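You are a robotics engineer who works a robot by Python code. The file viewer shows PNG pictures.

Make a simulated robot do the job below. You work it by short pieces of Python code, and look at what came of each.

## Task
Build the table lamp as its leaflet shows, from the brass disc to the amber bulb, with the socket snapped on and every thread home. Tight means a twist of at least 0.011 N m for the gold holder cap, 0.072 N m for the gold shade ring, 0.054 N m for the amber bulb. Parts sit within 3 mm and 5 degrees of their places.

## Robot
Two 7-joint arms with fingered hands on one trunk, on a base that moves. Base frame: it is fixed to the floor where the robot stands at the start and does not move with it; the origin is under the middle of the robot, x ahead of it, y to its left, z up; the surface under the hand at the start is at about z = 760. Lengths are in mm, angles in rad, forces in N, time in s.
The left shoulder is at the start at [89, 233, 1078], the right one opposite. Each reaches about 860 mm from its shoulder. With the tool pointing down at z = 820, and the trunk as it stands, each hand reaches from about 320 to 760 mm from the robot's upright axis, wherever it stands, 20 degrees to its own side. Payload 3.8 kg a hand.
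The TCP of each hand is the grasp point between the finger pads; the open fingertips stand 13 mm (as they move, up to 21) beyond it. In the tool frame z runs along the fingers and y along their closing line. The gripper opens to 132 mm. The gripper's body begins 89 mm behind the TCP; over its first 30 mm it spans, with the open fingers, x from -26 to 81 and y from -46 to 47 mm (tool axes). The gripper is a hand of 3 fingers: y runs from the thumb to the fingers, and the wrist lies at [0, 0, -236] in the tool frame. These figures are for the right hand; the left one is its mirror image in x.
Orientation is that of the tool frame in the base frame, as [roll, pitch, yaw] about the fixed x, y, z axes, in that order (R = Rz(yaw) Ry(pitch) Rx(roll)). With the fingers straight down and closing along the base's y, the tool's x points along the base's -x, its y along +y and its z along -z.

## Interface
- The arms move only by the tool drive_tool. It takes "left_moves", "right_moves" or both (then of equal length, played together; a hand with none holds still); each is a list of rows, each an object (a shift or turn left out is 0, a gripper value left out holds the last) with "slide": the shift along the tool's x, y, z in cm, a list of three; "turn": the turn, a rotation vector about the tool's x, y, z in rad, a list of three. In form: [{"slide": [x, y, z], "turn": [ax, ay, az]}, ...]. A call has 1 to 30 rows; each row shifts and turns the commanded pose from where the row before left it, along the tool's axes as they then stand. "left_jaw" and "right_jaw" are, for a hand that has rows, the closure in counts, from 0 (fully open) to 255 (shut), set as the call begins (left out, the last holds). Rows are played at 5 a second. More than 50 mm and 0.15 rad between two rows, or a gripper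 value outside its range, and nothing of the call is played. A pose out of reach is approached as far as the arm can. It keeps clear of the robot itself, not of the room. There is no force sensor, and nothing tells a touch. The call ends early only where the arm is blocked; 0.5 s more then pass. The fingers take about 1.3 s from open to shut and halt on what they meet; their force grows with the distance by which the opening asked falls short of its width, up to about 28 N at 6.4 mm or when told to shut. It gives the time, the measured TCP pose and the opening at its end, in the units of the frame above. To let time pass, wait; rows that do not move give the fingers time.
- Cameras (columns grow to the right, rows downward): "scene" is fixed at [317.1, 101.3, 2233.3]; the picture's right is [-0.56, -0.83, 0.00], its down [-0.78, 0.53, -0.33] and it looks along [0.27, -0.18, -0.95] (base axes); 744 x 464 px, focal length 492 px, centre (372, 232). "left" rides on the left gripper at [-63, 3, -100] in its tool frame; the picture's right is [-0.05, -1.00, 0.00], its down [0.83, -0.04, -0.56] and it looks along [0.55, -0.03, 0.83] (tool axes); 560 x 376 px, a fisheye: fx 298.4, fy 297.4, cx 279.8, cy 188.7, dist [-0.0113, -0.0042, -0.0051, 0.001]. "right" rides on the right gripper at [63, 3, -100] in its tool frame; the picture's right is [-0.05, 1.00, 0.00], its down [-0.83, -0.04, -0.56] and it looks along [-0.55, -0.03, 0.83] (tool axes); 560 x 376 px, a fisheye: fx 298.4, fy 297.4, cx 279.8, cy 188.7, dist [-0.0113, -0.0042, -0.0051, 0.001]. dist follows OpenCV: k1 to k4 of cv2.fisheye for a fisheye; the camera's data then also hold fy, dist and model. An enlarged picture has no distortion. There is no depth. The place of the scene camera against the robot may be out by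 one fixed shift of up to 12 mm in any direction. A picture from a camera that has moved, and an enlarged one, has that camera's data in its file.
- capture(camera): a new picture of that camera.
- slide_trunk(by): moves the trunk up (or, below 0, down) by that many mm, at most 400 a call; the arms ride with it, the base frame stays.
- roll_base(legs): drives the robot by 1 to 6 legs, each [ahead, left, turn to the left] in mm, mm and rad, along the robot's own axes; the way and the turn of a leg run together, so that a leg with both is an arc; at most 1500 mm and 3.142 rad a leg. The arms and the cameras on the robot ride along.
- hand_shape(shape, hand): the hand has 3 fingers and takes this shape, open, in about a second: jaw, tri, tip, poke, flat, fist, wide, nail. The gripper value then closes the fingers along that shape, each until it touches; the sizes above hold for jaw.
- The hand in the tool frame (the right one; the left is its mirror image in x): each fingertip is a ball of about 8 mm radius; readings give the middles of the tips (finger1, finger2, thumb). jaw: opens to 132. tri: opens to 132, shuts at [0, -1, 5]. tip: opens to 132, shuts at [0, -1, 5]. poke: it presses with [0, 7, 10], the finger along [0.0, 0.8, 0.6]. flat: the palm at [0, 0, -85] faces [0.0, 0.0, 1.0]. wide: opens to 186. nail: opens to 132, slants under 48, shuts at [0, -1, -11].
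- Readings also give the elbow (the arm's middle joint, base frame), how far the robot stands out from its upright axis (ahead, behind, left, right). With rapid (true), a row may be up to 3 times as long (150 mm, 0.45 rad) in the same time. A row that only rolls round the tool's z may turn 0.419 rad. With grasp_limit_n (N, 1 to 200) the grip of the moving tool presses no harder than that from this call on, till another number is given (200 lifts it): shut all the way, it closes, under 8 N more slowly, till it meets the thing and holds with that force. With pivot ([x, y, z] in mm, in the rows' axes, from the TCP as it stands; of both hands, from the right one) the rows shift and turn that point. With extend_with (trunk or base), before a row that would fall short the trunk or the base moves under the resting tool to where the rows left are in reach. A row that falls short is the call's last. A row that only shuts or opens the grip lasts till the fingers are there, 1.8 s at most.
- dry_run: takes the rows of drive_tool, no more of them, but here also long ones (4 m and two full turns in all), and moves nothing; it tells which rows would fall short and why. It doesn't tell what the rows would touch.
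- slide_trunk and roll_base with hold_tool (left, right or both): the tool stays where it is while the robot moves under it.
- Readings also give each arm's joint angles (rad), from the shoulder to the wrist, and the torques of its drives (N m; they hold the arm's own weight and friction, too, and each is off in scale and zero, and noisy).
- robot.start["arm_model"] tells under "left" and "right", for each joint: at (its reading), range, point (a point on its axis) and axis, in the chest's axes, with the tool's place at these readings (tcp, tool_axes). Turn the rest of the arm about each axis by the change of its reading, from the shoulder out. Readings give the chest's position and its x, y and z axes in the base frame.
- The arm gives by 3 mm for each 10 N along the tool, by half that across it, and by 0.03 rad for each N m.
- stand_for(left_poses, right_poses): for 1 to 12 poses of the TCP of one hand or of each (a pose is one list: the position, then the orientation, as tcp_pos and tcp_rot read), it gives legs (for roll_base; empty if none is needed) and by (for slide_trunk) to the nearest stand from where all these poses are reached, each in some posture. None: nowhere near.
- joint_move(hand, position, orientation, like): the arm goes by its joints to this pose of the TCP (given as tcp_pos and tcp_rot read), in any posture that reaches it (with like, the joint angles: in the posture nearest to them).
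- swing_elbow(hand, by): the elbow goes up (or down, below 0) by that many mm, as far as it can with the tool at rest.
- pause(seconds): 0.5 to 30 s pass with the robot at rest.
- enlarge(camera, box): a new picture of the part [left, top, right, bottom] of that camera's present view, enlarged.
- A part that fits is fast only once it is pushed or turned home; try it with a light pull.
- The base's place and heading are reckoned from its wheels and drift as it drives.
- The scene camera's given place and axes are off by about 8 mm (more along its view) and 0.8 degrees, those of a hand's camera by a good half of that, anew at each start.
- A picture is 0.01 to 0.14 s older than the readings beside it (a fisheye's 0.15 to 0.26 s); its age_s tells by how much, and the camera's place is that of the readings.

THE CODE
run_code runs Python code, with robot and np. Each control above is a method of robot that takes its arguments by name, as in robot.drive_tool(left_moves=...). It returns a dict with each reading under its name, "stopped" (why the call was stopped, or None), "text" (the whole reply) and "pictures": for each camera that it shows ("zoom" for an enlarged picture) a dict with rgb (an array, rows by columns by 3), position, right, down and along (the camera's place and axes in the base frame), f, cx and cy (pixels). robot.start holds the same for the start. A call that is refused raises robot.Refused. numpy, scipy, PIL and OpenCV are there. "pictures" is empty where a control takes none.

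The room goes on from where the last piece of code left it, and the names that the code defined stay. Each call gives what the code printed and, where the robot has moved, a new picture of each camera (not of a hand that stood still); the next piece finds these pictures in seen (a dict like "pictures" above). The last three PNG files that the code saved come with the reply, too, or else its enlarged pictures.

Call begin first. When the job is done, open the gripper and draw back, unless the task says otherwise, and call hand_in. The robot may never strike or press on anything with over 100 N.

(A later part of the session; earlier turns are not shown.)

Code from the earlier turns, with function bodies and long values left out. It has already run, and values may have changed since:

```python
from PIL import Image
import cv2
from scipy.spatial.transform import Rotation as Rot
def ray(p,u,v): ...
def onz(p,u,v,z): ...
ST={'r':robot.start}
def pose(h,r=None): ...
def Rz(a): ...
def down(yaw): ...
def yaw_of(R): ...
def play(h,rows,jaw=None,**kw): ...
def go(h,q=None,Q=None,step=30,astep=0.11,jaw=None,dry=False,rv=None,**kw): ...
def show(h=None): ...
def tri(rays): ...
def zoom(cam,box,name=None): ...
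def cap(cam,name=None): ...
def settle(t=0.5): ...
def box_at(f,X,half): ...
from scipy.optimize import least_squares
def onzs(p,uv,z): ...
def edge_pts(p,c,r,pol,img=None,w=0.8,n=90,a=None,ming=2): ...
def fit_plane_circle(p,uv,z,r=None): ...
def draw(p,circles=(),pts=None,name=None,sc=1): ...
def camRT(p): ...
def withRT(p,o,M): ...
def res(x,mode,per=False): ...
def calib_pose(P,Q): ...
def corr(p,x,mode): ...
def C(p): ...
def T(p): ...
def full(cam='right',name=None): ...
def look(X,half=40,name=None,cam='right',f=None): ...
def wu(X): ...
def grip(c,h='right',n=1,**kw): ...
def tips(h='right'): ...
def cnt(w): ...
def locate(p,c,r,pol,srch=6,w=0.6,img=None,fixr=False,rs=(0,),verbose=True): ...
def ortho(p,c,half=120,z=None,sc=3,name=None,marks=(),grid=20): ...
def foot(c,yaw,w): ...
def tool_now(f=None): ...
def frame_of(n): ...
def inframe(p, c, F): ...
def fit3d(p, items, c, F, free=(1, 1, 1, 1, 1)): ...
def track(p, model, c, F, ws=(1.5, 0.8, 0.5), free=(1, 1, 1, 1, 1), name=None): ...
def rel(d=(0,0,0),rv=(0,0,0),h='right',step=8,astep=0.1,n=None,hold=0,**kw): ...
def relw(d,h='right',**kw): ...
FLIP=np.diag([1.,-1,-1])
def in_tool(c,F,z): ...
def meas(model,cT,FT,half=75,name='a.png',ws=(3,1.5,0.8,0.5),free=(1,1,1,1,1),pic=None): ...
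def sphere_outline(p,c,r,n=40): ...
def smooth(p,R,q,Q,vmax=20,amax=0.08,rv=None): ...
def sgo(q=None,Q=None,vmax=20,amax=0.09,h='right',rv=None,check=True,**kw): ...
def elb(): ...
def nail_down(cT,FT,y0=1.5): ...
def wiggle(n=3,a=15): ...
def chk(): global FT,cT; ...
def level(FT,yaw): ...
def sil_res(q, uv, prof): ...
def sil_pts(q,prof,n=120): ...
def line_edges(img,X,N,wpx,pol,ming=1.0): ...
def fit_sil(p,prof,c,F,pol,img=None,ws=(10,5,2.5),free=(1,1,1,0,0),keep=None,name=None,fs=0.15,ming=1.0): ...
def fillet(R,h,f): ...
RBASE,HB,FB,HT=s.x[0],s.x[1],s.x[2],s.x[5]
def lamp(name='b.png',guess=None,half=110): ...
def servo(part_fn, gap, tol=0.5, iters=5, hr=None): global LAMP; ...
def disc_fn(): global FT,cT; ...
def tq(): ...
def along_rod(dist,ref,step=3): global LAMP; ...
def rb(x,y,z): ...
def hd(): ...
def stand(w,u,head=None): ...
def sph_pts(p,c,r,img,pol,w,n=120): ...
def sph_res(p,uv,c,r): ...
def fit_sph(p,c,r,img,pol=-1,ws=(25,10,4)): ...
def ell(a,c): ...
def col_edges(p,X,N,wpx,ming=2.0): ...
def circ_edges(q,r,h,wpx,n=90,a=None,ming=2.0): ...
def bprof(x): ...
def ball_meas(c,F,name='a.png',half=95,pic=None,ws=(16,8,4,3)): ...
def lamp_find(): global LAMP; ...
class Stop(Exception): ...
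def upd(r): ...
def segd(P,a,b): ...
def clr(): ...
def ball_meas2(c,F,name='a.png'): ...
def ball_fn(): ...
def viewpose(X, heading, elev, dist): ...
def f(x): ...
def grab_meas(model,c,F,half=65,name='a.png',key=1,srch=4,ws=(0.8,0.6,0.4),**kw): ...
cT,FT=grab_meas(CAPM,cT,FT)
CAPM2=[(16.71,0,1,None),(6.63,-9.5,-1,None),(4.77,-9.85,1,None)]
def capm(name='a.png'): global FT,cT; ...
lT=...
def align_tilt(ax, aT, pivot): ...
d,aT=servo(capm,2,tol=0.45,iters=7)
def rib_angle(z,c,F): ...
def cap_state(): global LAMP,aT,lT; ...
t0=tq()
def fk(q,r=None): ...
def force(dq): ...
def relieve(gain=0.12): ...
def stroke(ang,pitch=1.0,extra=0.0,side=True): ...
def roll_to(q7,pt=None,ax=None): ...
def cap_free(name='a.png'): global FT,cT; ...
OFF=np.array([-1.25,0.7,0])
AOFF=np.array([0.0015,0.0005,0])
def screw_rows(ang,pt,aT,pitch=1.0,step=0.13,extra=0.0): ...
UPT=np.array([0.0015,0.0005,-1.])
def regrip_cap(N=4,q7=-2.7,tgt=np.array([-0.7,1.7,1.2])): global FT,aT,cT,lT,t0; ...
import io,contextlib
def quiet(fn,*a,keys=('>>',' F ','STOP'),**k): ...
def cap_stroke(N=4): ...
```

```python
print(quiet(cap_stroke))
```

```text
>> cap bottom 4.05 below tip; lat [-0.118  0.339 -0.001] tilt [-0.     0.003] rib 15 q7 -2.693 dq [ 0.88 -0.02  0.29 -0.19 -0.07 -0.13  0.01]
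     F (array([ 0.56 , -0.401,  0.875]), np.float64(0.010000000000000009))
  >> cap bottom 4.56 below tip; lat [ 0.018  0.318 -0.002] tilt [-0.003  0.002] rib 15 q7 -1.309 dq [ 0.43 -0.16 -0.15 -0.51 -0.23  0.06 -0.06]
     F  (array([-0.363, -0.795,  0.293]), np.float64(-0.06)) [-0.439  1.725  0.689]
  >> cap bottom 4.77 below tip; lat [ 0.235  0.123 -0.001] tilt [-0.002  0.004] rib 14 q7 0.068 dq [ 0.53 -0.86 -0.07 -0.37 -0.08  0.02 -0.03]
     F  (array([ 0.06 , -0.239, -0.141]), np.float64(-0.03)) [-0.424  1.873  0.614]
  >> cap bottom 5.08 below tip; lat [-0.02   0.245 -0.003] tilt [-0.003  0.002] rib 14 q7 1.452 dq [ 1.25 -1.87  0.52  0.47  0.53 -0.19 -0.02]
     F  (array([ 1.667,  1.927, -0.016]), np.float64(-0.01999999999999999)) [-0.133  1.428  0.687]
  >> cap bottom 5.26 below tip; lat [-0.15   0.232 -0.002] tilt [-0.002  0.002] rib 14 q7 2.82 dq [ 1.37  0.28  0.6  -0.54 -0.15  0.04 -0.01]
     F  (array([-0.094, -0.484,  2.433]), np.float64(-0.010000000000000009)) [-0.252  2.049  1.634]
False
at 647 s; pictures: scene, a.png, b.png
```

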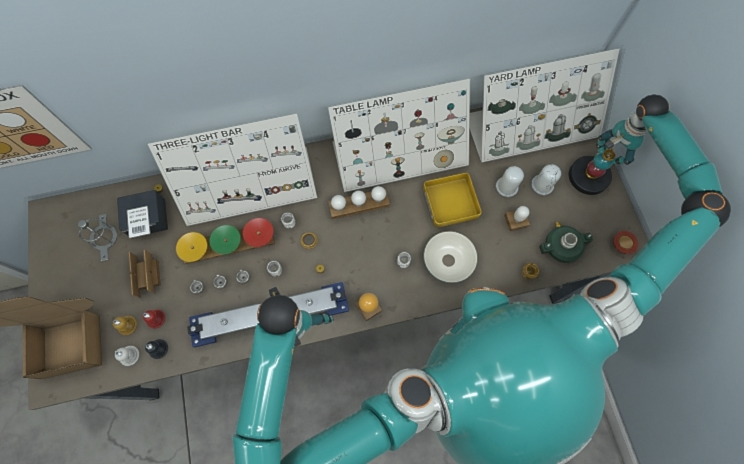

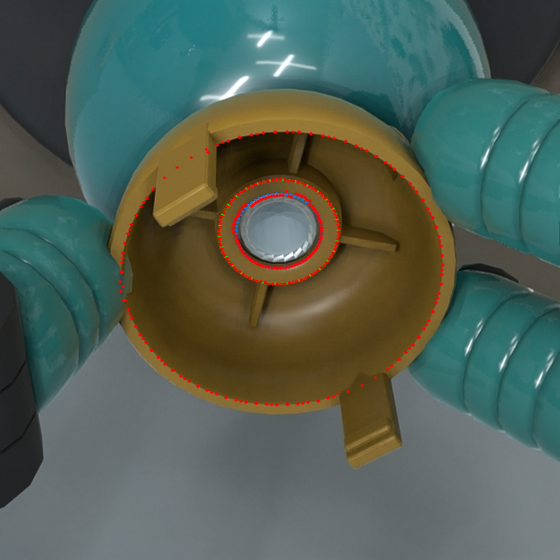

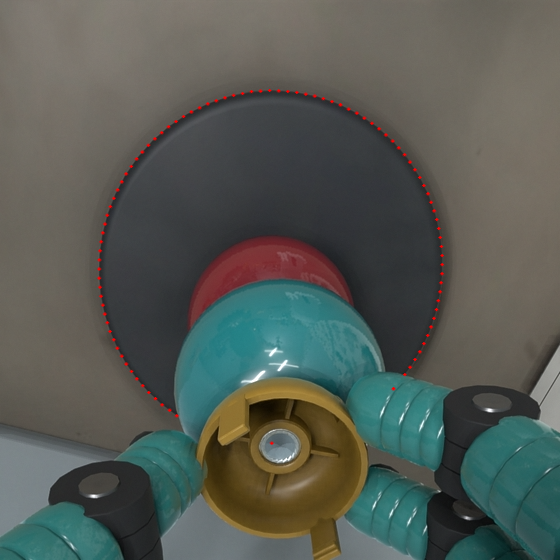

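```python
def cap_fine(N=4,regrip=True,da=0.45):
    if regrip: regrip_cap(N)
    rib=rib_angle(ST['z'],cT,FT)
    while ST['r']['right_joint angles'][6]+da<2.9:
        stroke(da); e,dep=cap_state(); print('     F ',force(tq()-t0),cT)
        r2=rib_angle(ST['z'],cT,FT)
        if abs((r2-rib+45)%90-45)>5 or tq()[6]-t0[6]>0.06: return True
        rib=r2
    return False
print(quiet(cap_fine))
```

```text
>> cap bottom 5.28 below tip; lat [-0.175  0.315  0.001] tilt [-0.004  0.004] rib 61 q7 -2.693 dq [ 0.15 -0.01 -0.05  0.    0.    0.02  0.01]
     F (array([-0.056,  0.043,  0.13 ]), np.float64(0.010000000000000009))
  >> cap bottom 5.36 below tip; lat [-0.107  0.426 -0.   ] tilt [-0.002  0.003] rib 61 q7 -2.243 dq [ 0.24  0.02  0.39  0.    0.23 -0.22 -0.04]
     F  (array([1.022, 0.428, 0.238]), np.float64(-0.03999999999999998)) [-0.585  2.509  0.576]
  >> cap bottom 5.35 below tip; lat [ 0.109  0.393 -0.001] tilt [-0.006  0.004] rib 61 q7 -1.792 dq [-0.46  0.32 -0.07 -0.31 -0.17  0.06 -0.02]
     F  (array([-0.499, -0.654, -0.126]), np.float64(-0.01999999999999999)) [-0.254  2.394  0.512]
  >> cap bottom 5.55 below tip; lat [ 0.126  0.432 -0.003] tilt [-0.003  0.005] rib 61 q7 -1.349 dq [-0.19  0.78 -0.1  -0.33 -0.25  0.11 -0.03]
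     F  (array([-0.793, -0.858,  0.568]), np.float64(-0.03)) [-0.274  2.196  0.733]
  >> cap bottom 5.67 below tip; lat [ 0.093  0.211 -0.001] tilt [-0.002  0.004] rib 60 q7 -0.894 dq [ 1.82  0.97  1.57  0.39  0.45 -0.15  0.02]
     F  (array([1.118, 1.526, 4.038]), np.float64(0.020000000000000018)) [-0.069  3.156  1.576]
  >> cap bottom 5.69 below tip; lat [ 0.037  0.057 -0.   ] tilt [-0.002  0.004] rib 60 q7 -0.435 dq [0.91 0.36 0.5  0.35 0.54 0.38 0.04]
     F  (array([-0.899,  2.536,  2.774]), np.float64(0.04000000000000001)) [0.592 2.866 1.706]
  >> cap bottom 5.60 below tip; lat [ 0.125  0.124 -0.   ] tilt [-0.003  0.004] rib 60 q7 0.003 dq [ 0.83  0.97  0.84 -0.03  0.05 -0.13 -0.02]
     F  (array([ 0.522, -0.011,  2.244]), np.float64(-0.01999999999999999)) [0.271 3.018 1.578]
  >> cap bottom 5.66 below tip; lat [-0.082  0.121 -0.001] tilt [-0.002  0.004] rib 59 q7 0.456 dq [ 1.91  1.1   1.6   0.43  0.41 -0.22 -0.01]
     F  (array([1.331, 1.342, 4.084]), np.float64(-0.009999999999999981)) [0.588 2.884 2.115]
  >> cap bottom 5.76 below tip; lat [-0.182  0.04   0.   ] tilt [-0.001  0.005] rib 46 q7 0.897 dq [-0.78  1.25 -0.61 -0.98 -0.59  0.11  0.05]
     F  (array([-1.333, -2.342, -0.185]), np.float64(0.05000000000000002)) [0.078 3.05  2.4  ]
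True
at 680 s; pictures: scene, right, a.png, b.png
```

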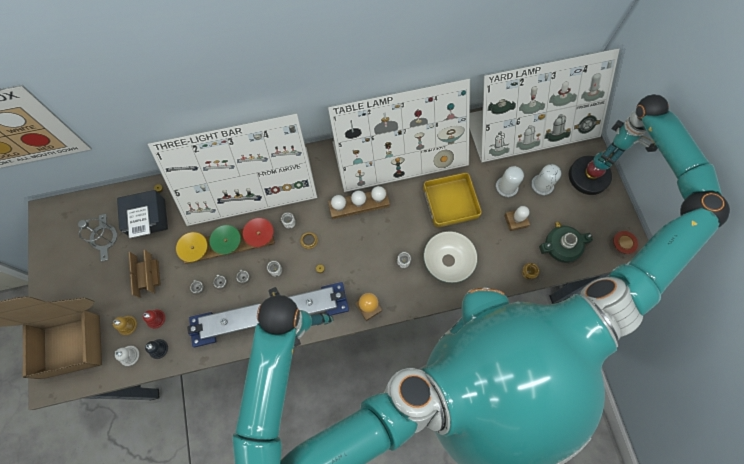

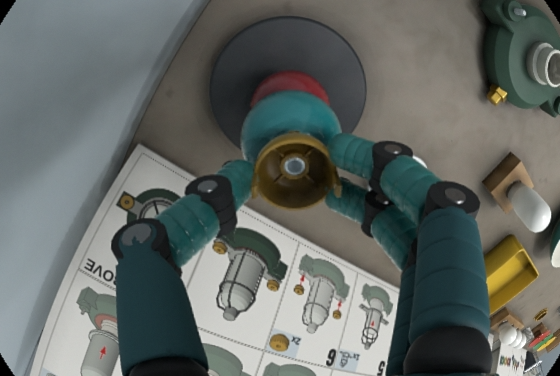

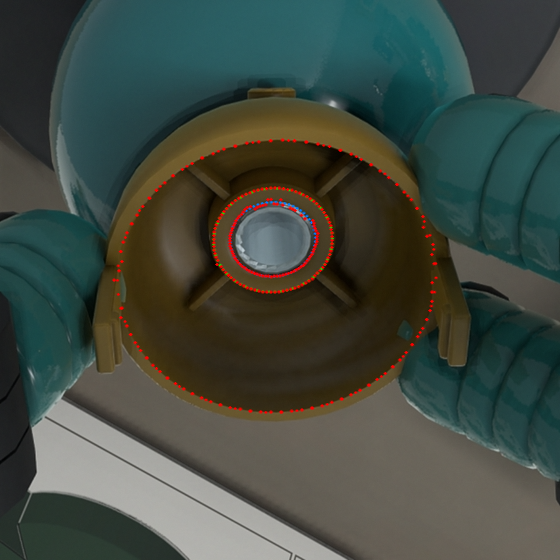

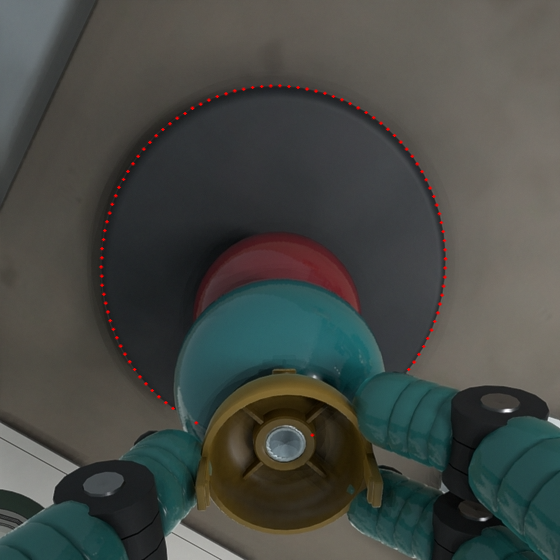

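```python
def world_rib(): 
    return (yaw_of(pose('right')[1])*180/np.pi-rib_angle(ST['z'],cT,FT))%90
print('world rib',world_rib())
grip(255,n=3,grasp_limit_n=8); settle(); quiet(cap_state); print('world rib',world_rib(),tq()[6])
for k in range(2):
    stroke(0.13); quiet(cap_state); print('world rib',world_rib(),tq()[6])
grip(cnt(52),n=3); settle(); cap_free(); print('world rib',world_rib(),tq()[6]); c,lT,aT=lamp()
```

```text
world rib 63.27173127743214
  >> cap bottom 5.93 below tip; lat [-0.282  0.044  0.   ] tilt [-0.001  0.005] rib 46 q7 0.897 dq [-0.87  1.58 -0.45 -0.77 -0.59  0.14  0.07]
world rib 63.271440504607526 -0.13
  >> cap bottom 5.88 below tip; lat [-0.315  0.014  0.   ] tilt [0.001 0.005] rib 39 q7 1.018 dq [ 1.22  0.33  0.99  0.14  0.42 -0.19  0.14]
world rib 63.281325763140664 -0.06
  >> cap bottom 5.81 below tip; lat [-0.4    0.181 -0.001] tilt [-0.001  0.004] rib 31 q7 1.154 dq [ 2.02  0.71  1.03 -0.48 -0.09 -0.5   0.11]
world rib 63.661146164695 -0.09
in tool [-0.658  3.219  2.24 ] axis [ 0.005 -0.004 -1.   ] err 0.025 [87, 90, 83]
world rib 63.43224059178869 -0.2
lamp [ 516.655 -873.818  759.999] err 0.047 n 97 | tip in tool [-0.582  3.128 12.063] axis [-0.001 -0.004 -1.   ]
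at 687 s; pictures: scene, right, a.png, b.png
```

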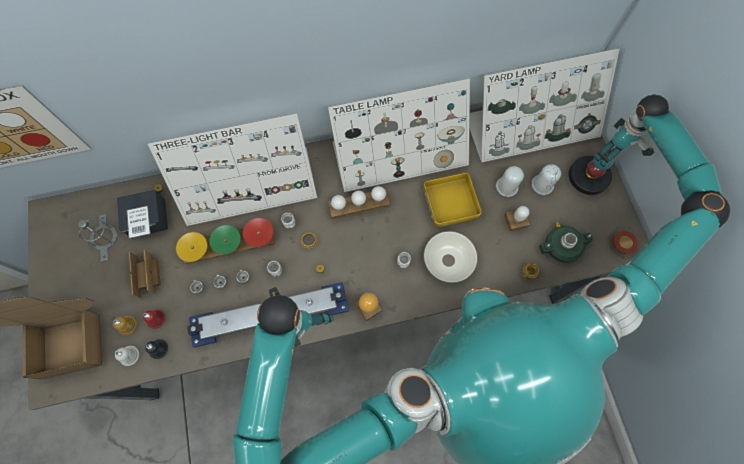

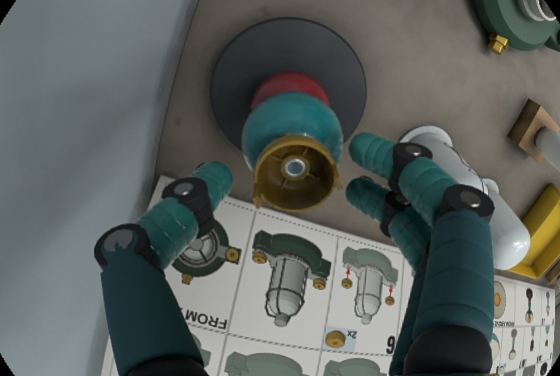

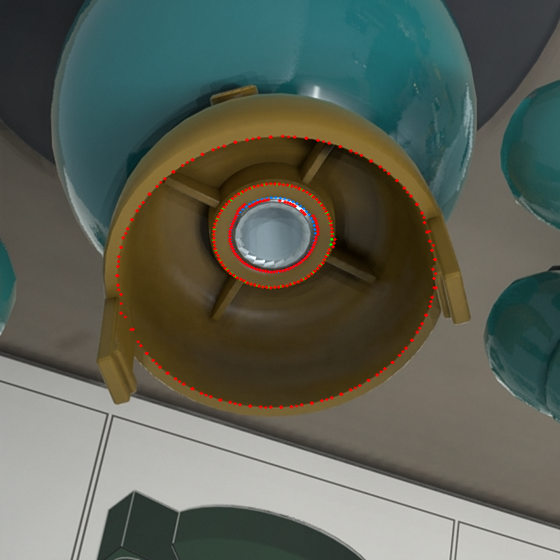

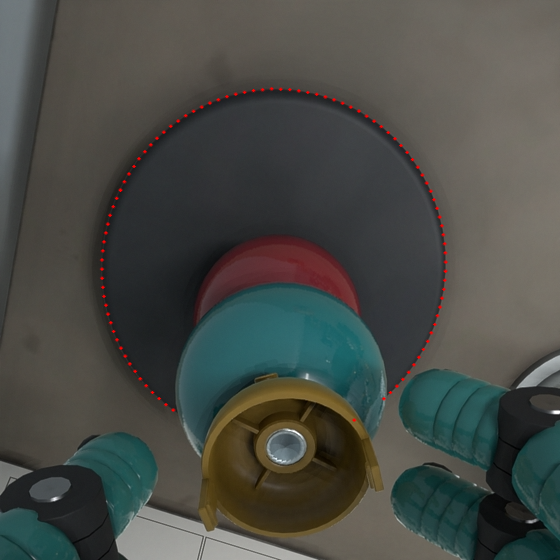

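```python
q=inframe(T(ST['z']),cT,FT); R=pose('right')[1]
for uv in [(113,376),(455,296)]:
    X=onz(q,*uv,12.5); d=R@FT@X; print(X,np.hypot(*X[:2]),np.degrees(np.arctan2(d[1],d[0])))
print('heading of base',hd())
rel(aT*70,step=12); 
sgo([490,-760,980],down(0.3),vmax=25); sgo([400,-560,930],down(1.5),vmax=25,amax=0.13); settle(); elb()
SK=np.array([372,-500,790.]); S_1=look(SK,55,'a.png')
```

```text
[16.501 -3.108 12.5  ] 16.791097708945614 -77.43755770191558
[-17.266   0.125  12.5  ] 17.266929045590224 113.20924322923368
heading of base -0.147
elbow wu [ 442.872 -616.77 ] q [0.414, 1.988, -0.374, 2.529, -1.457, 1.147, 0.866]
at 695 s; pictures: scene, right, a.png
```

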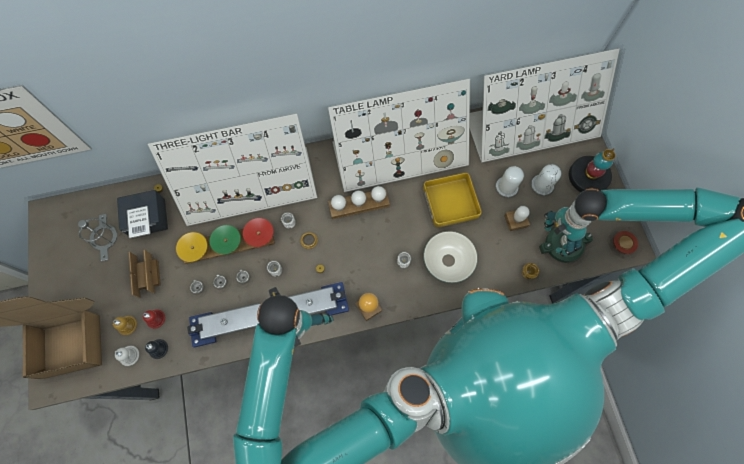

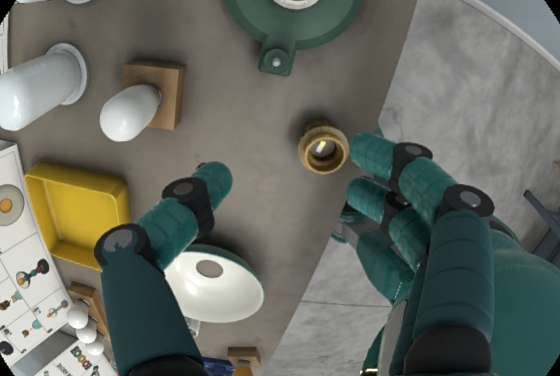

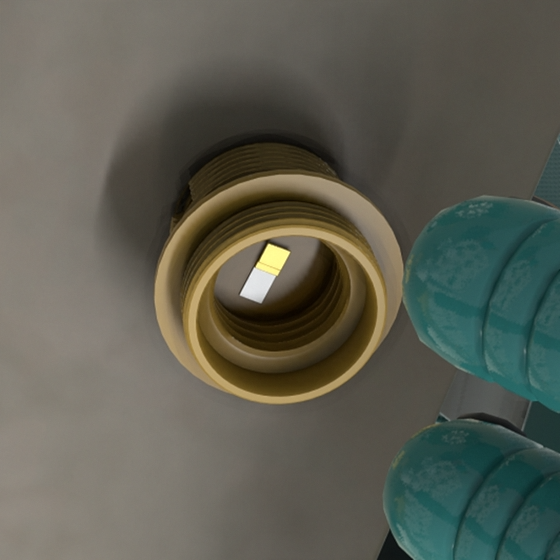

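```python
HOOK=np.radians(108.0)
sgo([450,-560,950],down(1.2),vmax=25)
stand(215,60); 
sgo([440,-530,930],down(2.3),vmax=25,amax=0.13); settle(); elb(); S_2=look(SK,45,'a.png')
P,Q=viewpose(SK,np.radians(145),0.62,250); print(P,wu(P)); print(go('right',P,Q,dry=True))
```

```text
base [219.0, -27.1, -0.139] [214.056  53.337] [373.0, 280.0, 612.0, 626.0]
elbow wu [ 376.196 -430.126] q [0.435, 2.21, -0.702, 2.159, -1.192, 0.908, -0.586]
[ 450.758 -564.427  859.005] [ 623.187 -364.789]
every row is in reach
right fingertips at the last pose, as now bent (base frame): [[439.0, -598.0, 849.0], [421.0, -584.0, 857.0], [470.0, -535.0, 854.0]]
at 702 s; pictures: scene, right, left, a.png
```

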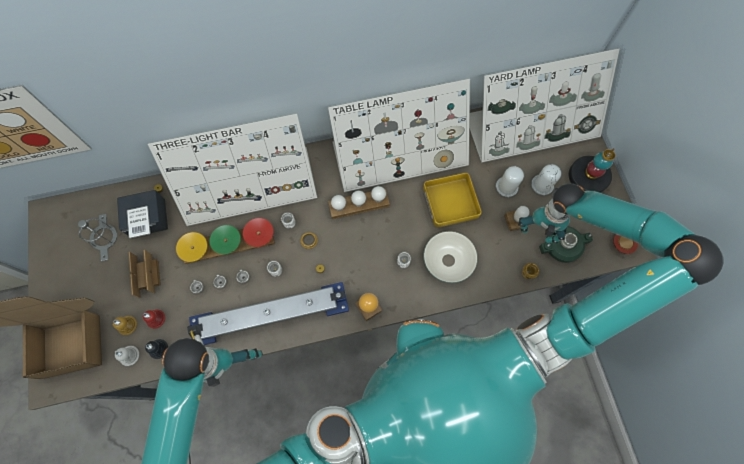

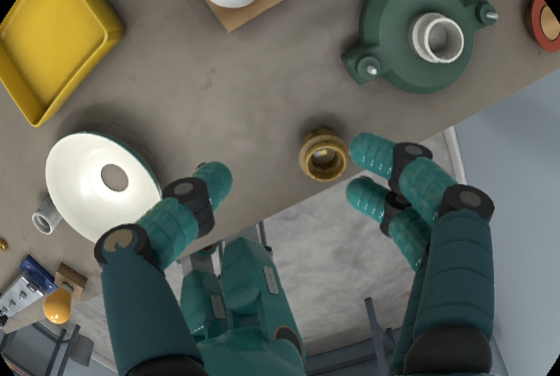

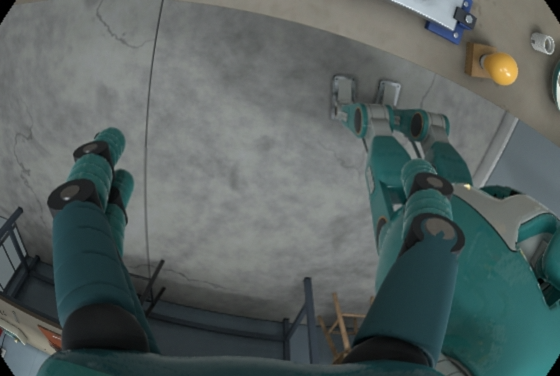

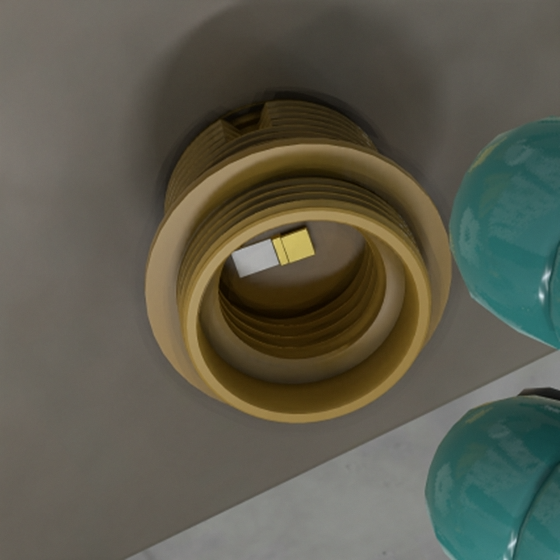

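```python
P,Q=viewpose(SK,np.radians(148),0.58,410); print(P,wu(P))
sgo(P,Q,vmax=22); settle(); elb(); f=full(); S_3=look(SK-[0,0,5],27,'a.png',f=f)
```

```text
[ 567.159 -636.547  942.626] [ 757.68  -390.288]
elbow wu [ 550.289 -380.383] q [1.211, 1.314, -0.895, 0.838, -1.529, 1.96, -1.346]
at 705 s; pictures: scene, right, a.png
```

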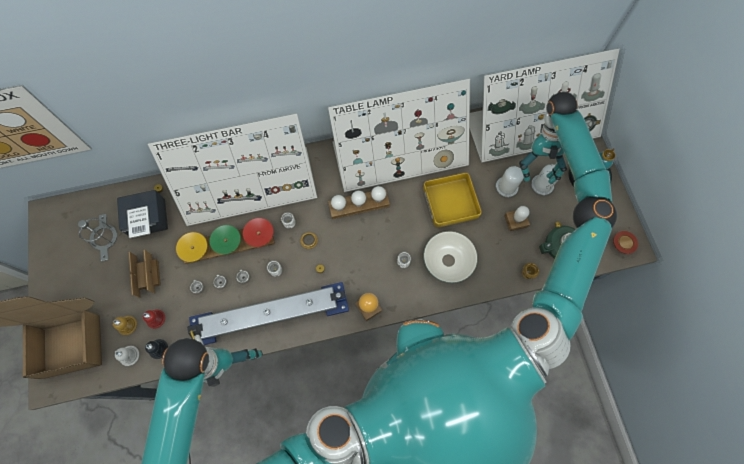

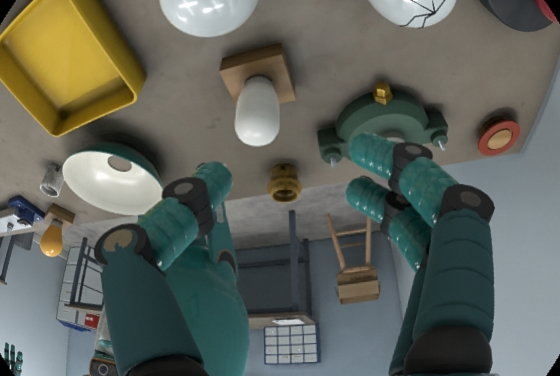

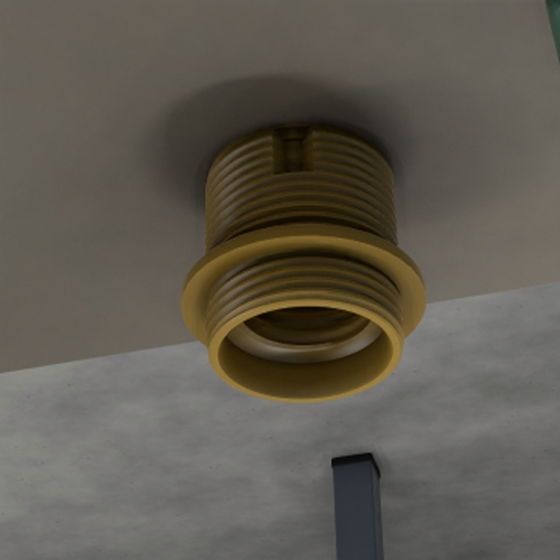

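```python
X,e=tri([ray(S_2,306,314),ray(S_3,305,351)]); print('rim',X,e); ST_=X
for pp,uvs in ((S_2,[(185,314),(197,314)]),(S_3,[(208,351),(218,351)])):
    print([round(np.linalg.norm(onz(pp,*uv,X[2])-X),2) for uv in uvs])
for pp in (S_2,S_3):
    c1,r1,_=locate(pp,X,16.9,1,srch=2,rs=np.arange(-1,1.1,0.25)); c2,r2,_=locate(pp,c1,r1+1.8,-1,srch=0.4,rs=np.arange(-0.5,0.6,0.25))
# heights of features on the near side in the flat view
c1,r1,_=locate(S_3,X,16.9,1,srch=2,rs=np.arange(-1,1.1,0.25),verbose=False)
def on_cyl(p,uv,c,r):
    o,d=ray(p,*uv); a=d[:2]@d[:2]; b=2*d[:2]@(o-c)[:2]; cc=(o-c)[:2]@(o-c)[:2]-r*r
    t=(-b-np.sqrt(b*b-4*a*cc))/(2*a); P=o+d*t-c; return P[2].round(2),np.degrees(np.arctan2(P[1],P[0])).round(1)
print('flange r',np.linalg.norm((onz(S_3,181,300,X[2]-13)-c1)[:2]),np.linalg.norm((onz(S_3,427,297,X[2]-13)-c1)[:2]))
for nm,uv,r in [('flange top',(303,236),25),('flange bottom',(303,224),25),('foot',(330,126),19.5),('slot top L',(274,172),20),('slot top R',(313,171),20),('slot foot L',(273,128),20),('slot foot R',(311,126),20)]:
    print(nm,on_cyl(S_3,uv,c1,r))
q=inframe(S_3,c1,np.eye(3)); draw(q,[([0,0,-13],25),([0,0,-50],20),([0,0,-38],20),([0,0,0],19)],name='a.png',sc=1.6);
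```

```text
rim [ 370.054 -504.168  802.042] [0.006373715328876187, 0.006373715328836221]
[np.float64(18.39), np.float64(16.56)]
[np.float64(18.6), np.float64(16.69)]
circle [ 369.127 -503.497  802.042] r 16.86 n 90 med 0.023
circle [ 369.047 -503.455  802.042] r 18.38 n 88 med 0.034
circle [ 369.078 -503.591  802.042] r 16.79 n 90 med 0.050
circle [ 369.698 -504.01   802.042] r 18.34 n 44 med 0.085
flange r 23.99615545234135 24.220125442214634
flange top (np.float64(-10.16), np.float64(-33.7))
flange bottom (np.float64(-12.89), np.float64(-33.8))
foot (np.float64(-40.89), np.float64(-51.7))
slot top L (np.float64(-29.4), np.float64(-18.8))
slot top R (np.float64(-29.0), np.float64(-40.5))
slot foot L (np.float64(-40.14), np.float64(-18.9))
slot foot R (np.float64(-39.97), np.float64(-40.3))
at 705 s; pictures: a.png
```

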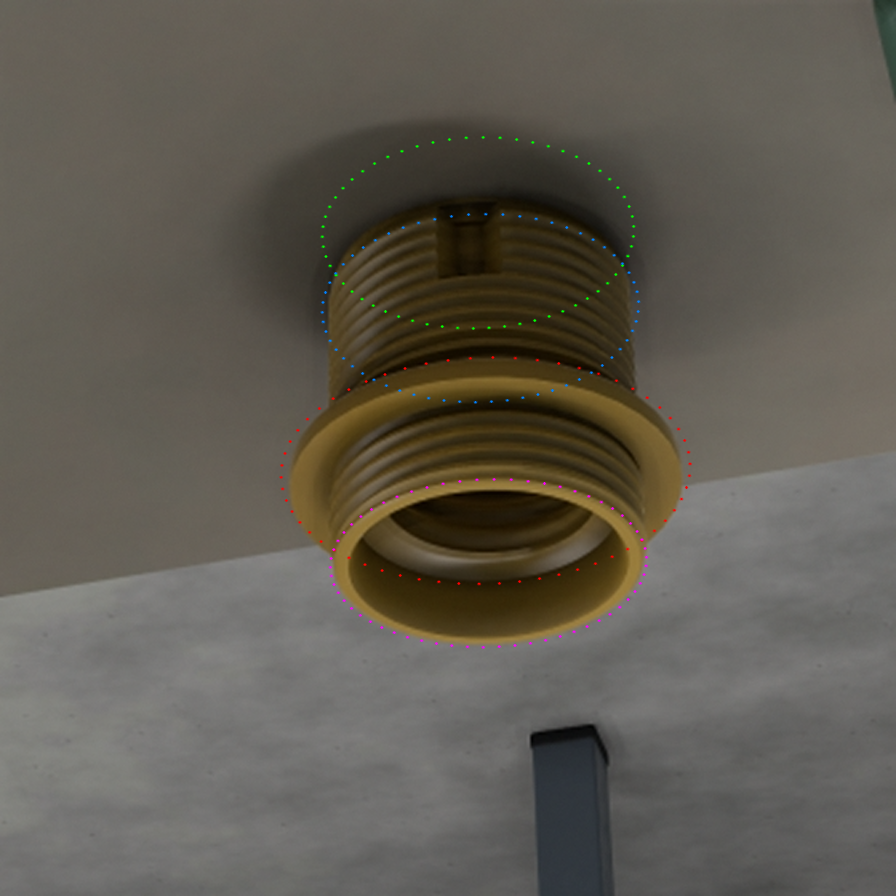

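```python
SOCK=[(16.85,0,1,None),(18.4,0,-1,None)]
SK=np.array([369.1,-503.5,801.8]); Q=down(np.radians(150.4))
sgo([460,-560,960],Q,vmax=22); sgo([SK[0],SK[1],900],Q,vmax=22,jaw=cnt(58)); sgo([SK[0],SK[1],840],Q,vmax=15); settle(); elb()
t,R=tool_now(); cT,FT=grab_meas(SOCK,R.T@(SK-t),R.T,key=0,srch=5,half=70)
rel(cT-[-0.3,1.7,10],step=6); settle(); cT,FT=grab_meas(SOCK,[-0.3,1.7,10],FT,key=0,half=80); print(pose('right')[1].T[:,2])
```

```text
elbow wu [ 374.821 -449.935] q [0.565, 2.121, -1.152, 2.353, -1.674, 0.679, -0.616]
in tool [ 2.827  0.221 37.29 ] axis [ 0.005  0.007 -1.   ] err 0.056 [90, 90]
in tool [-0.457  2.002  8.655] axis [ 0.008  0.008 -1.   ] err 0.053 [90, 90]
[-0.001 -0.001 -1.   ]
at 714 s; pictures: scene, right, a.png
```

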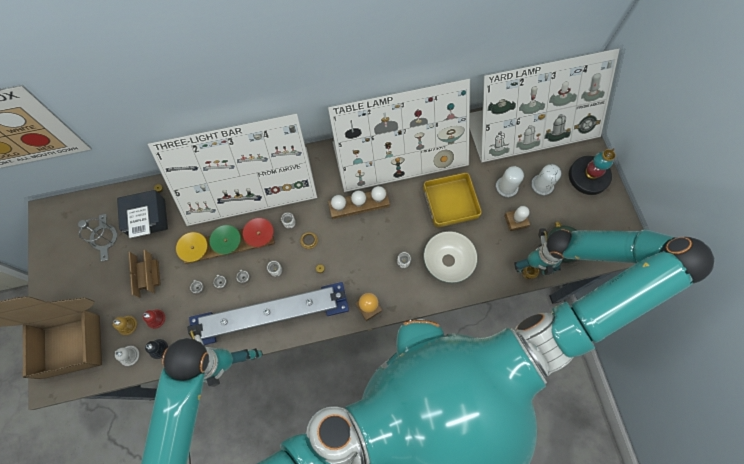

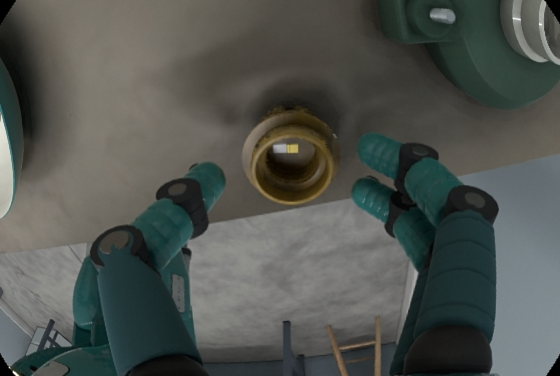

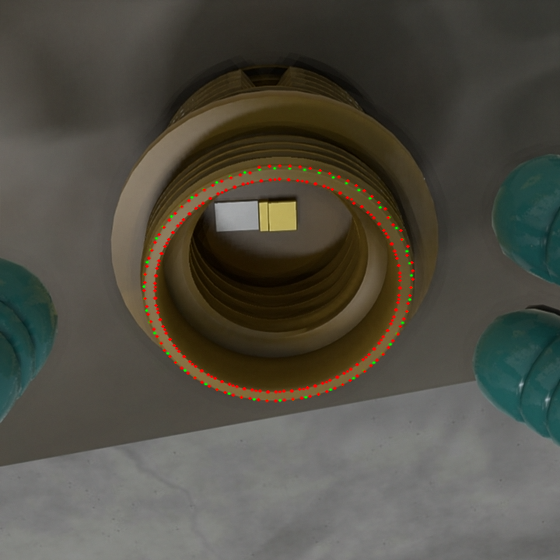

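```python
up=pose('right')[1].T[:,2]+AOFF; Fv=FLIP@frame_of(FLIP.T@up)
c,F,e,n=track(T(ST['z']),SOCK[:1],cT,Fv,ws=(0.6,0.4),free=(1,1,1,0,0)); print(c,e,n); q=inframe(T(ST['z']),c,Fv)
def fit_rh(q,uv,r,h):
    s=least_squares(lambda x: np.linalg.norm(onzs(q,uv,x[1])[:,:2],axis=1)-x[0],[r,h],loss='cauchy',f_scale=0.08); return s.x,np.median(np.abs(s.fun)),len(uv)
A=np.radians
uv1=circ_edges(q,18.4,0,4); print('outer',fit_rh(q,uv1,18.4,0))
uv2=circ_edges(q,24,-10.8,6,a=A(np.r_[-115:-50:2,50:115:2])); print('flange',fit_rh(q,uv2,24,-10.8))
uv3=circ_edges(q,24,-10.8,4,a=A(np.r_[-50:50:2])); print('flange all',fit_rh(q,np.vstack([uv2,uv3]),24,-10.8))
draw(q,[([0,0,-41.5],19),([0,0,-13.5],24)],pts=np.vstack([uv1,uv2,uv3]),name='a.png',sc=1.7);
```

```text
[-0.297  1.952  8.396] 0.019959286814620114 [90]
outer (array([18.307,  0.228]), np.float64(0.06018142512858127), 90)
flange (array([ 23.949, -11.051]), np.float64(0.033106978887905925), 66)
flange all (array([ 23.936, -10.988]), np.float64(0.04122773476808561), 114)
at 714 s; pictures: a.png
```

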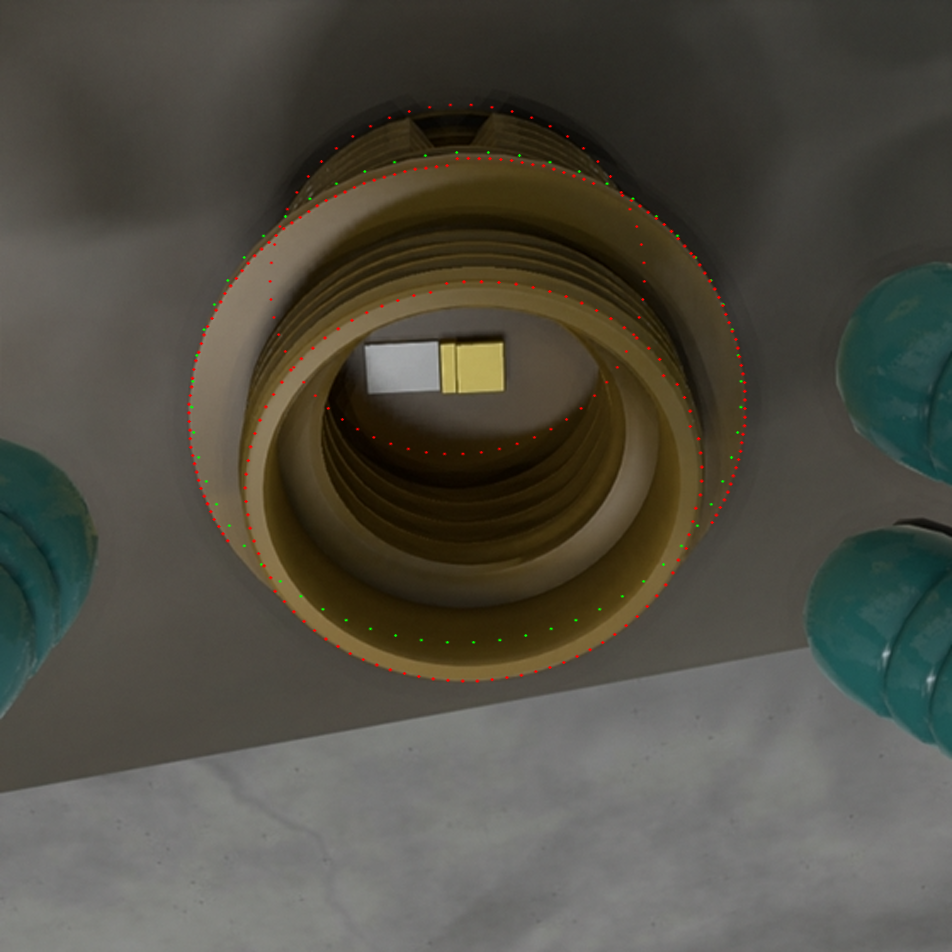

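```python
SOCK=[(16.85,0,1,None),(23.94,-11.0,0,A(np.r_[-115:115:2]))]
cT,FT=c,Fv
rel(cT-[-0.3,1.7,1.5],step=3); settle(); cT,FT=grab_meas(SOCK,[-0.3,1.7,1.5],FT,key=0,half=80); SZ0=(ST['z'],cT.copy(),FT.copy())
grip(cnt(44),n=1); grip(255,n=4,grasp_limit_n=15); settle(); print(ST['r']['right_grip_width'],tips().tolist()); cT,FT=grab_meas(SOCK,cT,FT,key=0,half=80)
relw([0,0,10],step=4); settle(); print(ST['r']['right_grip_width'],tips().tolist()); cT,FT=grab_meas(SOCK,cT,FT,key=0,half=80,name='b.png')
```

```text
in tool [-0.492  2.066  1.848] axis [ 0.002  0.003 -1.   ] err 0.028 [90, 112]
31.2 [[11.4, 24.6, 5.9], [-11.5, 25.0, 6.0], [-0.1, -24.0, 4.0]]
in tool [-0.787  2.444  1.548] axis [ 0.001  0.043 -0.999] err 0.029 [87, 87]
31.2 [[11.4, 24.6, 5.9], [-11.5, 25.0, 6.0], [-0.1, -24.0, 4.0]]
in tool [-0.747  2.474  1.423] axis [ 0.001  0.043 -0.999] err 0.027 [90, 95]
at 720 s; pictures: scene, right, a.png, b.png
```

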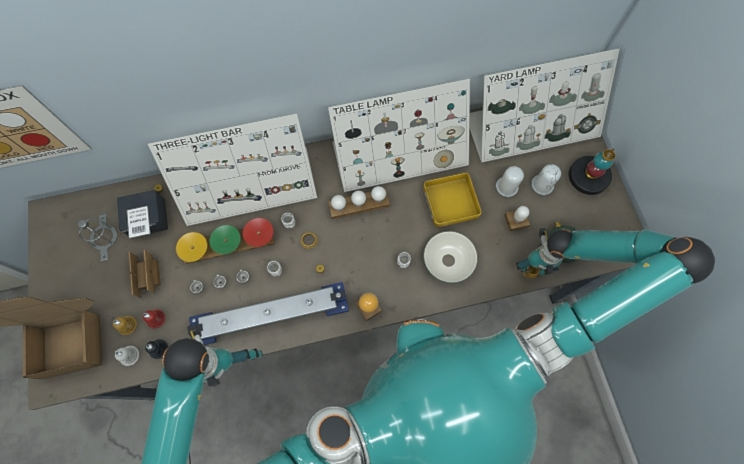

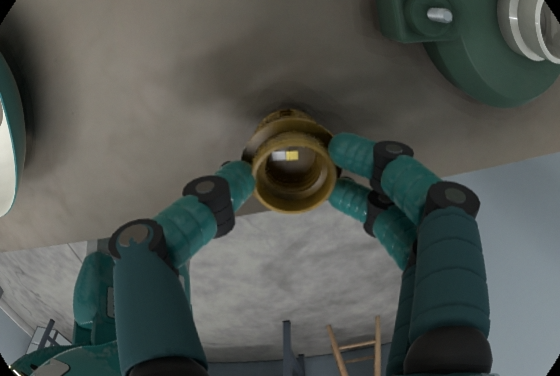

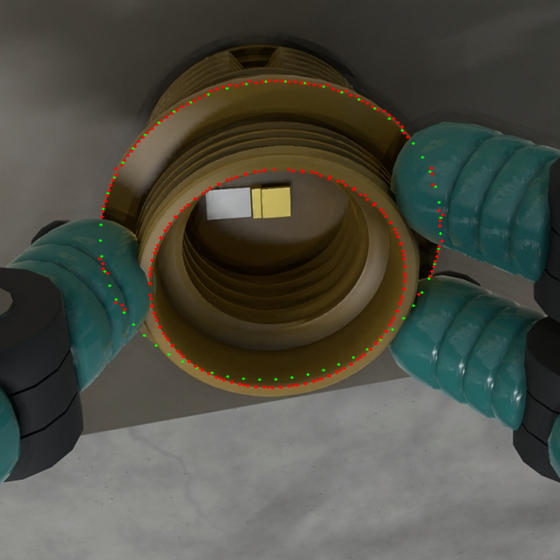

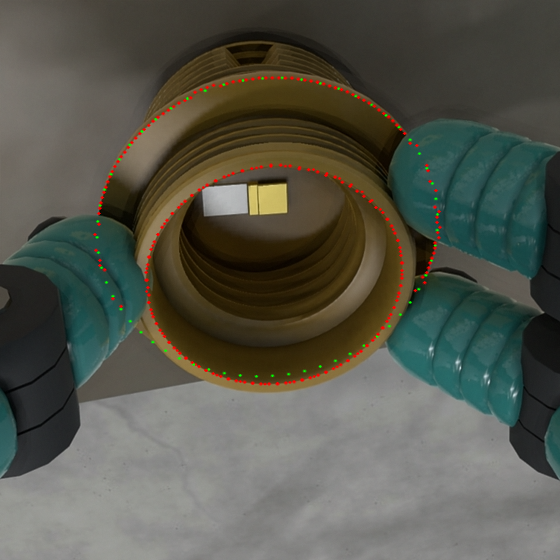

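```python
p,R=pose('right'); sgo([p[0],p[1],900],vmax=18); sgo([480,-520,1000],level(FT,1.2),vmax=22,amax=0.12); sgo(rb(400,-330,1010),level(FT,0.2),vmax=22,amax=0.12); settle()
cT,FT=grab_meas(SOCK,cT,FT,key=0,half=80)
stand(256,-110); elb()
fl=cap('left'); pl,Rl=pose('left'); mL=Rl.T@(fl['position']-pl); ML=Rl.T@camRT(fl)[1]; print(mL,ML[:,2])
def viewposeL(X,heading,elev,dist):
    base=np.arcsin(ML[2,2]); Q=Rz(heading)@Rot.from_rotvec([0,-(base-elev),0]).as_matrix()@down(np.pi)
    v=Q@ML[:,2]; return np.array(X)-v*dist-Q@mL,Q
P,Q=viewposeL([516,-874,935],np.radians(-80),0.2,560); print(P,wu(P),Q[:,2],wu(P-236*Q[:,2])); print(go('left',P,Q,dry=True))
```

```text
in tool [-0.714  2.218  1.709] axis [-0.01   0.04  -0.999] err 0.035 [90, 88]
base [201.4, -186.5, -0.14] [ 254.86  -101.702] [454.0, 280.0, 612.0, 602.0]
elbow wu [ 547.361 -579.885] q [1.058, 1.477, -0.56, 1.997, -1.408, 1.754, 2.033]
[ -62.946    2.087 -101.669] [ 0.554 -0.028  0.832]
[ 427.377 -450.732 1018.832] [ 560.555 -267.105] [ 0.122 -0.694 -0.709] [ 474.762 -124.58 ]
left hand would fall short: row 14, 15, 16, 17, 18, 19, 20, 21, 22 (row 14: the arm would meet the robot's body; short by 8.0 mm and 0.035 rad; another posture of the arm reaches the last pose; with extend_with the robot looks for a place from which the rows are in reach)
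left fingertips at the last pose, as now bent (base frame): [[354.0, -459.0, 1008.0], [357.0, -476.0, 1025.0], [502.0, -441.0, 1017.0]]
at 731 s; pictures: scene, right, left, a.png
```

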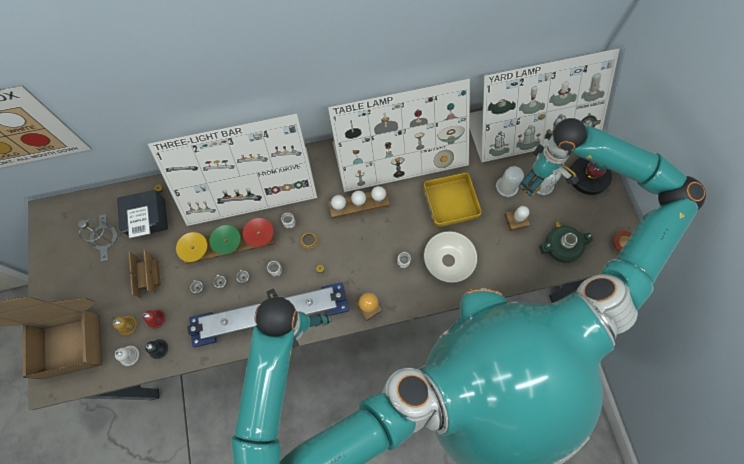

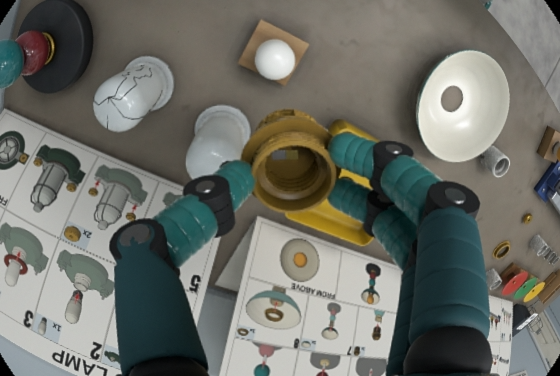

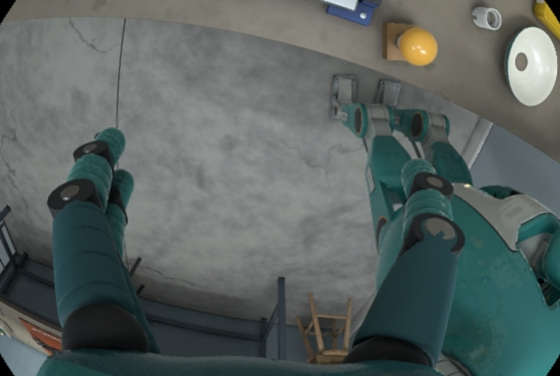

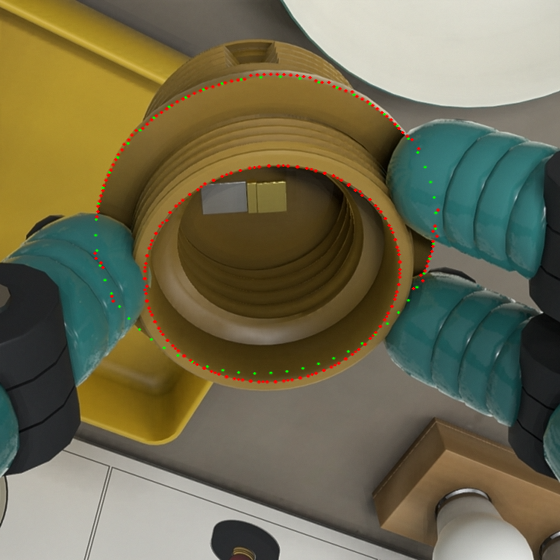

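```python
TH=HOOK-np.pi
sgo([495,-755,1010],level(FT,-0.5),vmax=22); elb()
sgo([512,-870,1005],level(FT,TH),vmax=18); settle(); elb()
LAMP=np.array([516,-874,759.8]); c,lT,aT=lamp_find(); LAMP=c; cT,FT=grab_meas(SOCK,cT,FT,key=0,half=80)
P,Q=viewposeL([516,-874,935],np.radians(-97),0.2,560); print(P,wu(P),Q[:,2],wu(P-236*Q[:,2])); print(go('left',P,Q,dry=True))
```

```text
elbow wu [ 444.967 -612.75 ] q [0.677, 1.969, -0.578, 1.738, -1.178, 1.384, 2.061]
elbow wu [ 483.897 -615.658] q [0.768, 1.758, -0.571, 1.26, -1.356, 1.559, 2.503]
coarse [ 517.    -874.     782.575] 3.9468963067233744
lamp [ 517.189 -874.261  760.613] err 0.047 n 102 | tip in tool [ -6.506   3.714 103.168] axis [-0.009  0.038 -0.999]
in tool [-0.798  1.698  1.87 ] axis [-0.005  0.038 -0.999] err 0.051 [90, 79]
[ 555.001 -443.316 1018.832] [ 676.966 -214.369] [-0.086 -0.7   -0.709] [636.592 -52.988]
every row is in reach
left fingertips at the last pose, as now bent (base frame): [[483.0, -430.0, 1008.0], [481.0, -447.0, 1025.0], [630.0, -456.0, 1017.0]]
at 738 s; pictures: scene, right, b.png, a.png
```

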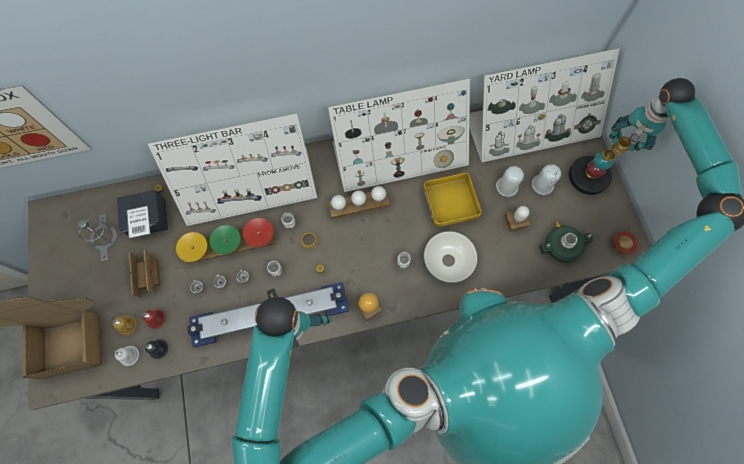

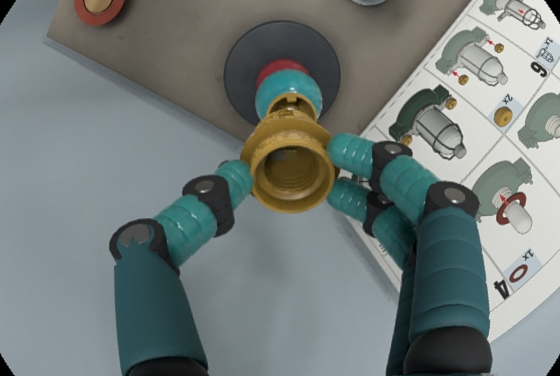

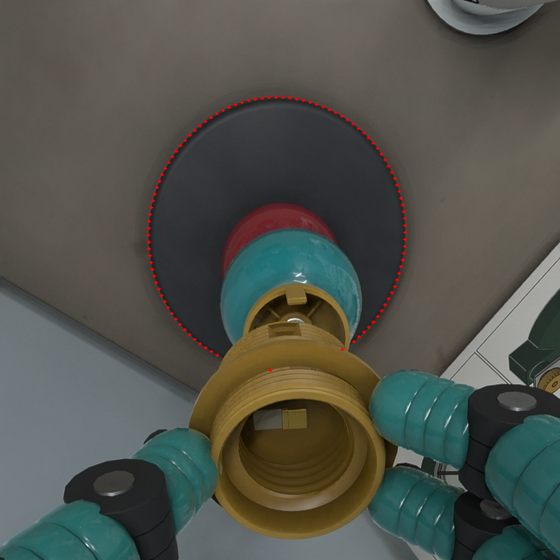

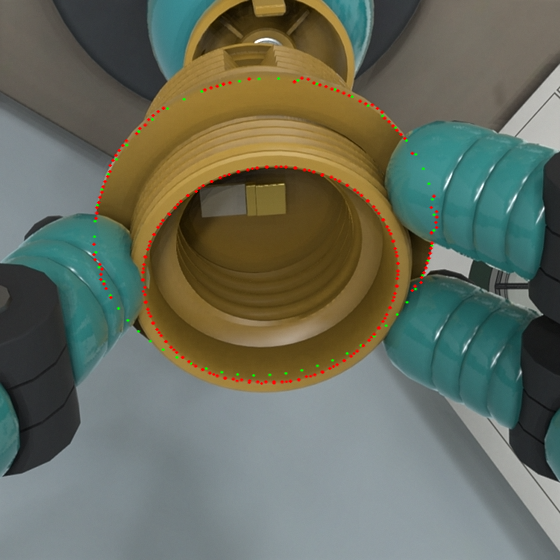

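```python
sgo(P,Q,h='left',vmax=35,amax=0.14); settle(); show('left')
def sockm(name='a.png'):
    global cT,FT
    cT,FT=grab_meas(SOCK,cT,FT,key=0,half=80,srch=2,name=name); return cT-41.5*FT[:,2],FT[:,2]
HRIM=HT-5.8+15.6
e,ax=sockm(); c,lT,aT=lamp(); LAMP=c
d,aT=servo(sockm,18,tol=0.8,iters=3,hr=HRIM)
def side(h=165,half=28,name='c.png'):
    f=cap('left'); z=zoom('left',box_at(f,LAMP+[0,0,h],half)); Image.fromarray(cv2.resize(z['rgb'][::-1,::-1],None,fx=1.4,fy=1.4,interpolation=cv2.INTER_CUBIC)).save(name); return z
zoom('right',[255,90,315,150],'b.png'); side();
```

```text
left p [ 555.2 -444.4 1021.2] yaw 1.447 z [-0.087 -0.7   -0.709] w 131.8 elb [602.6, 19.0, 1191.8] q [1.751, 0.525, -1.276, 1.78, -1.609, 0.785, 1.66]
in tool [-0.876  1.655  2.015] axis [-0.005  0.041 -0.999] err 0.051 [90, 77]
lamp [ 517.138 -874.289  760.576] err 0.047 n 101 | tip in tool [ -6.18    3.444 103.195] axis [-0.009  0.038 -0.999]
in tool [-0.883  1.66   2.008] axis [-0.004  0.041 -0.999] err 0.046 [90, 79]
lamp [ 517.173 -874.264  760.574] err 0.049 n 103 | tip in tool [ -6.167   3.484 103.198] axis [-0.009  0.038 -0.999]
  off [-5.71   4.584 31.946] tilt [-0.003  0.005  0.   ]
in tool [-0.85   1.647  1.952] axis [-0.006  0.041 -0.999] err 0.046 [90, 72]
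lamp [ 517.508 -875.459  759.723] err 0.037 n 104 | tip in tool [ 0.77  -2.312 71.289] axis [-0.01   0.039 -0.999]
  off [ 1.098 -1.198  0.094] tilt [-0.002  0.004  0.   ]
in tool [-0.82   1.656  1.899] axis [-0.01   0.041 -0.999] err 0.058 [90, 81]
lamp [ 517.557 -874.178  759.956] err 0.038 n 105 | tip in tool [ 0.032 -0.111 71.314] axis [-0.009  0.039 -0.999]
  off [0.195 1.026 0.174] tilt [-0.003 -0.     0.   ]
at 747 s; pictures: scene, right, left, a.png, b.png, c.png
```

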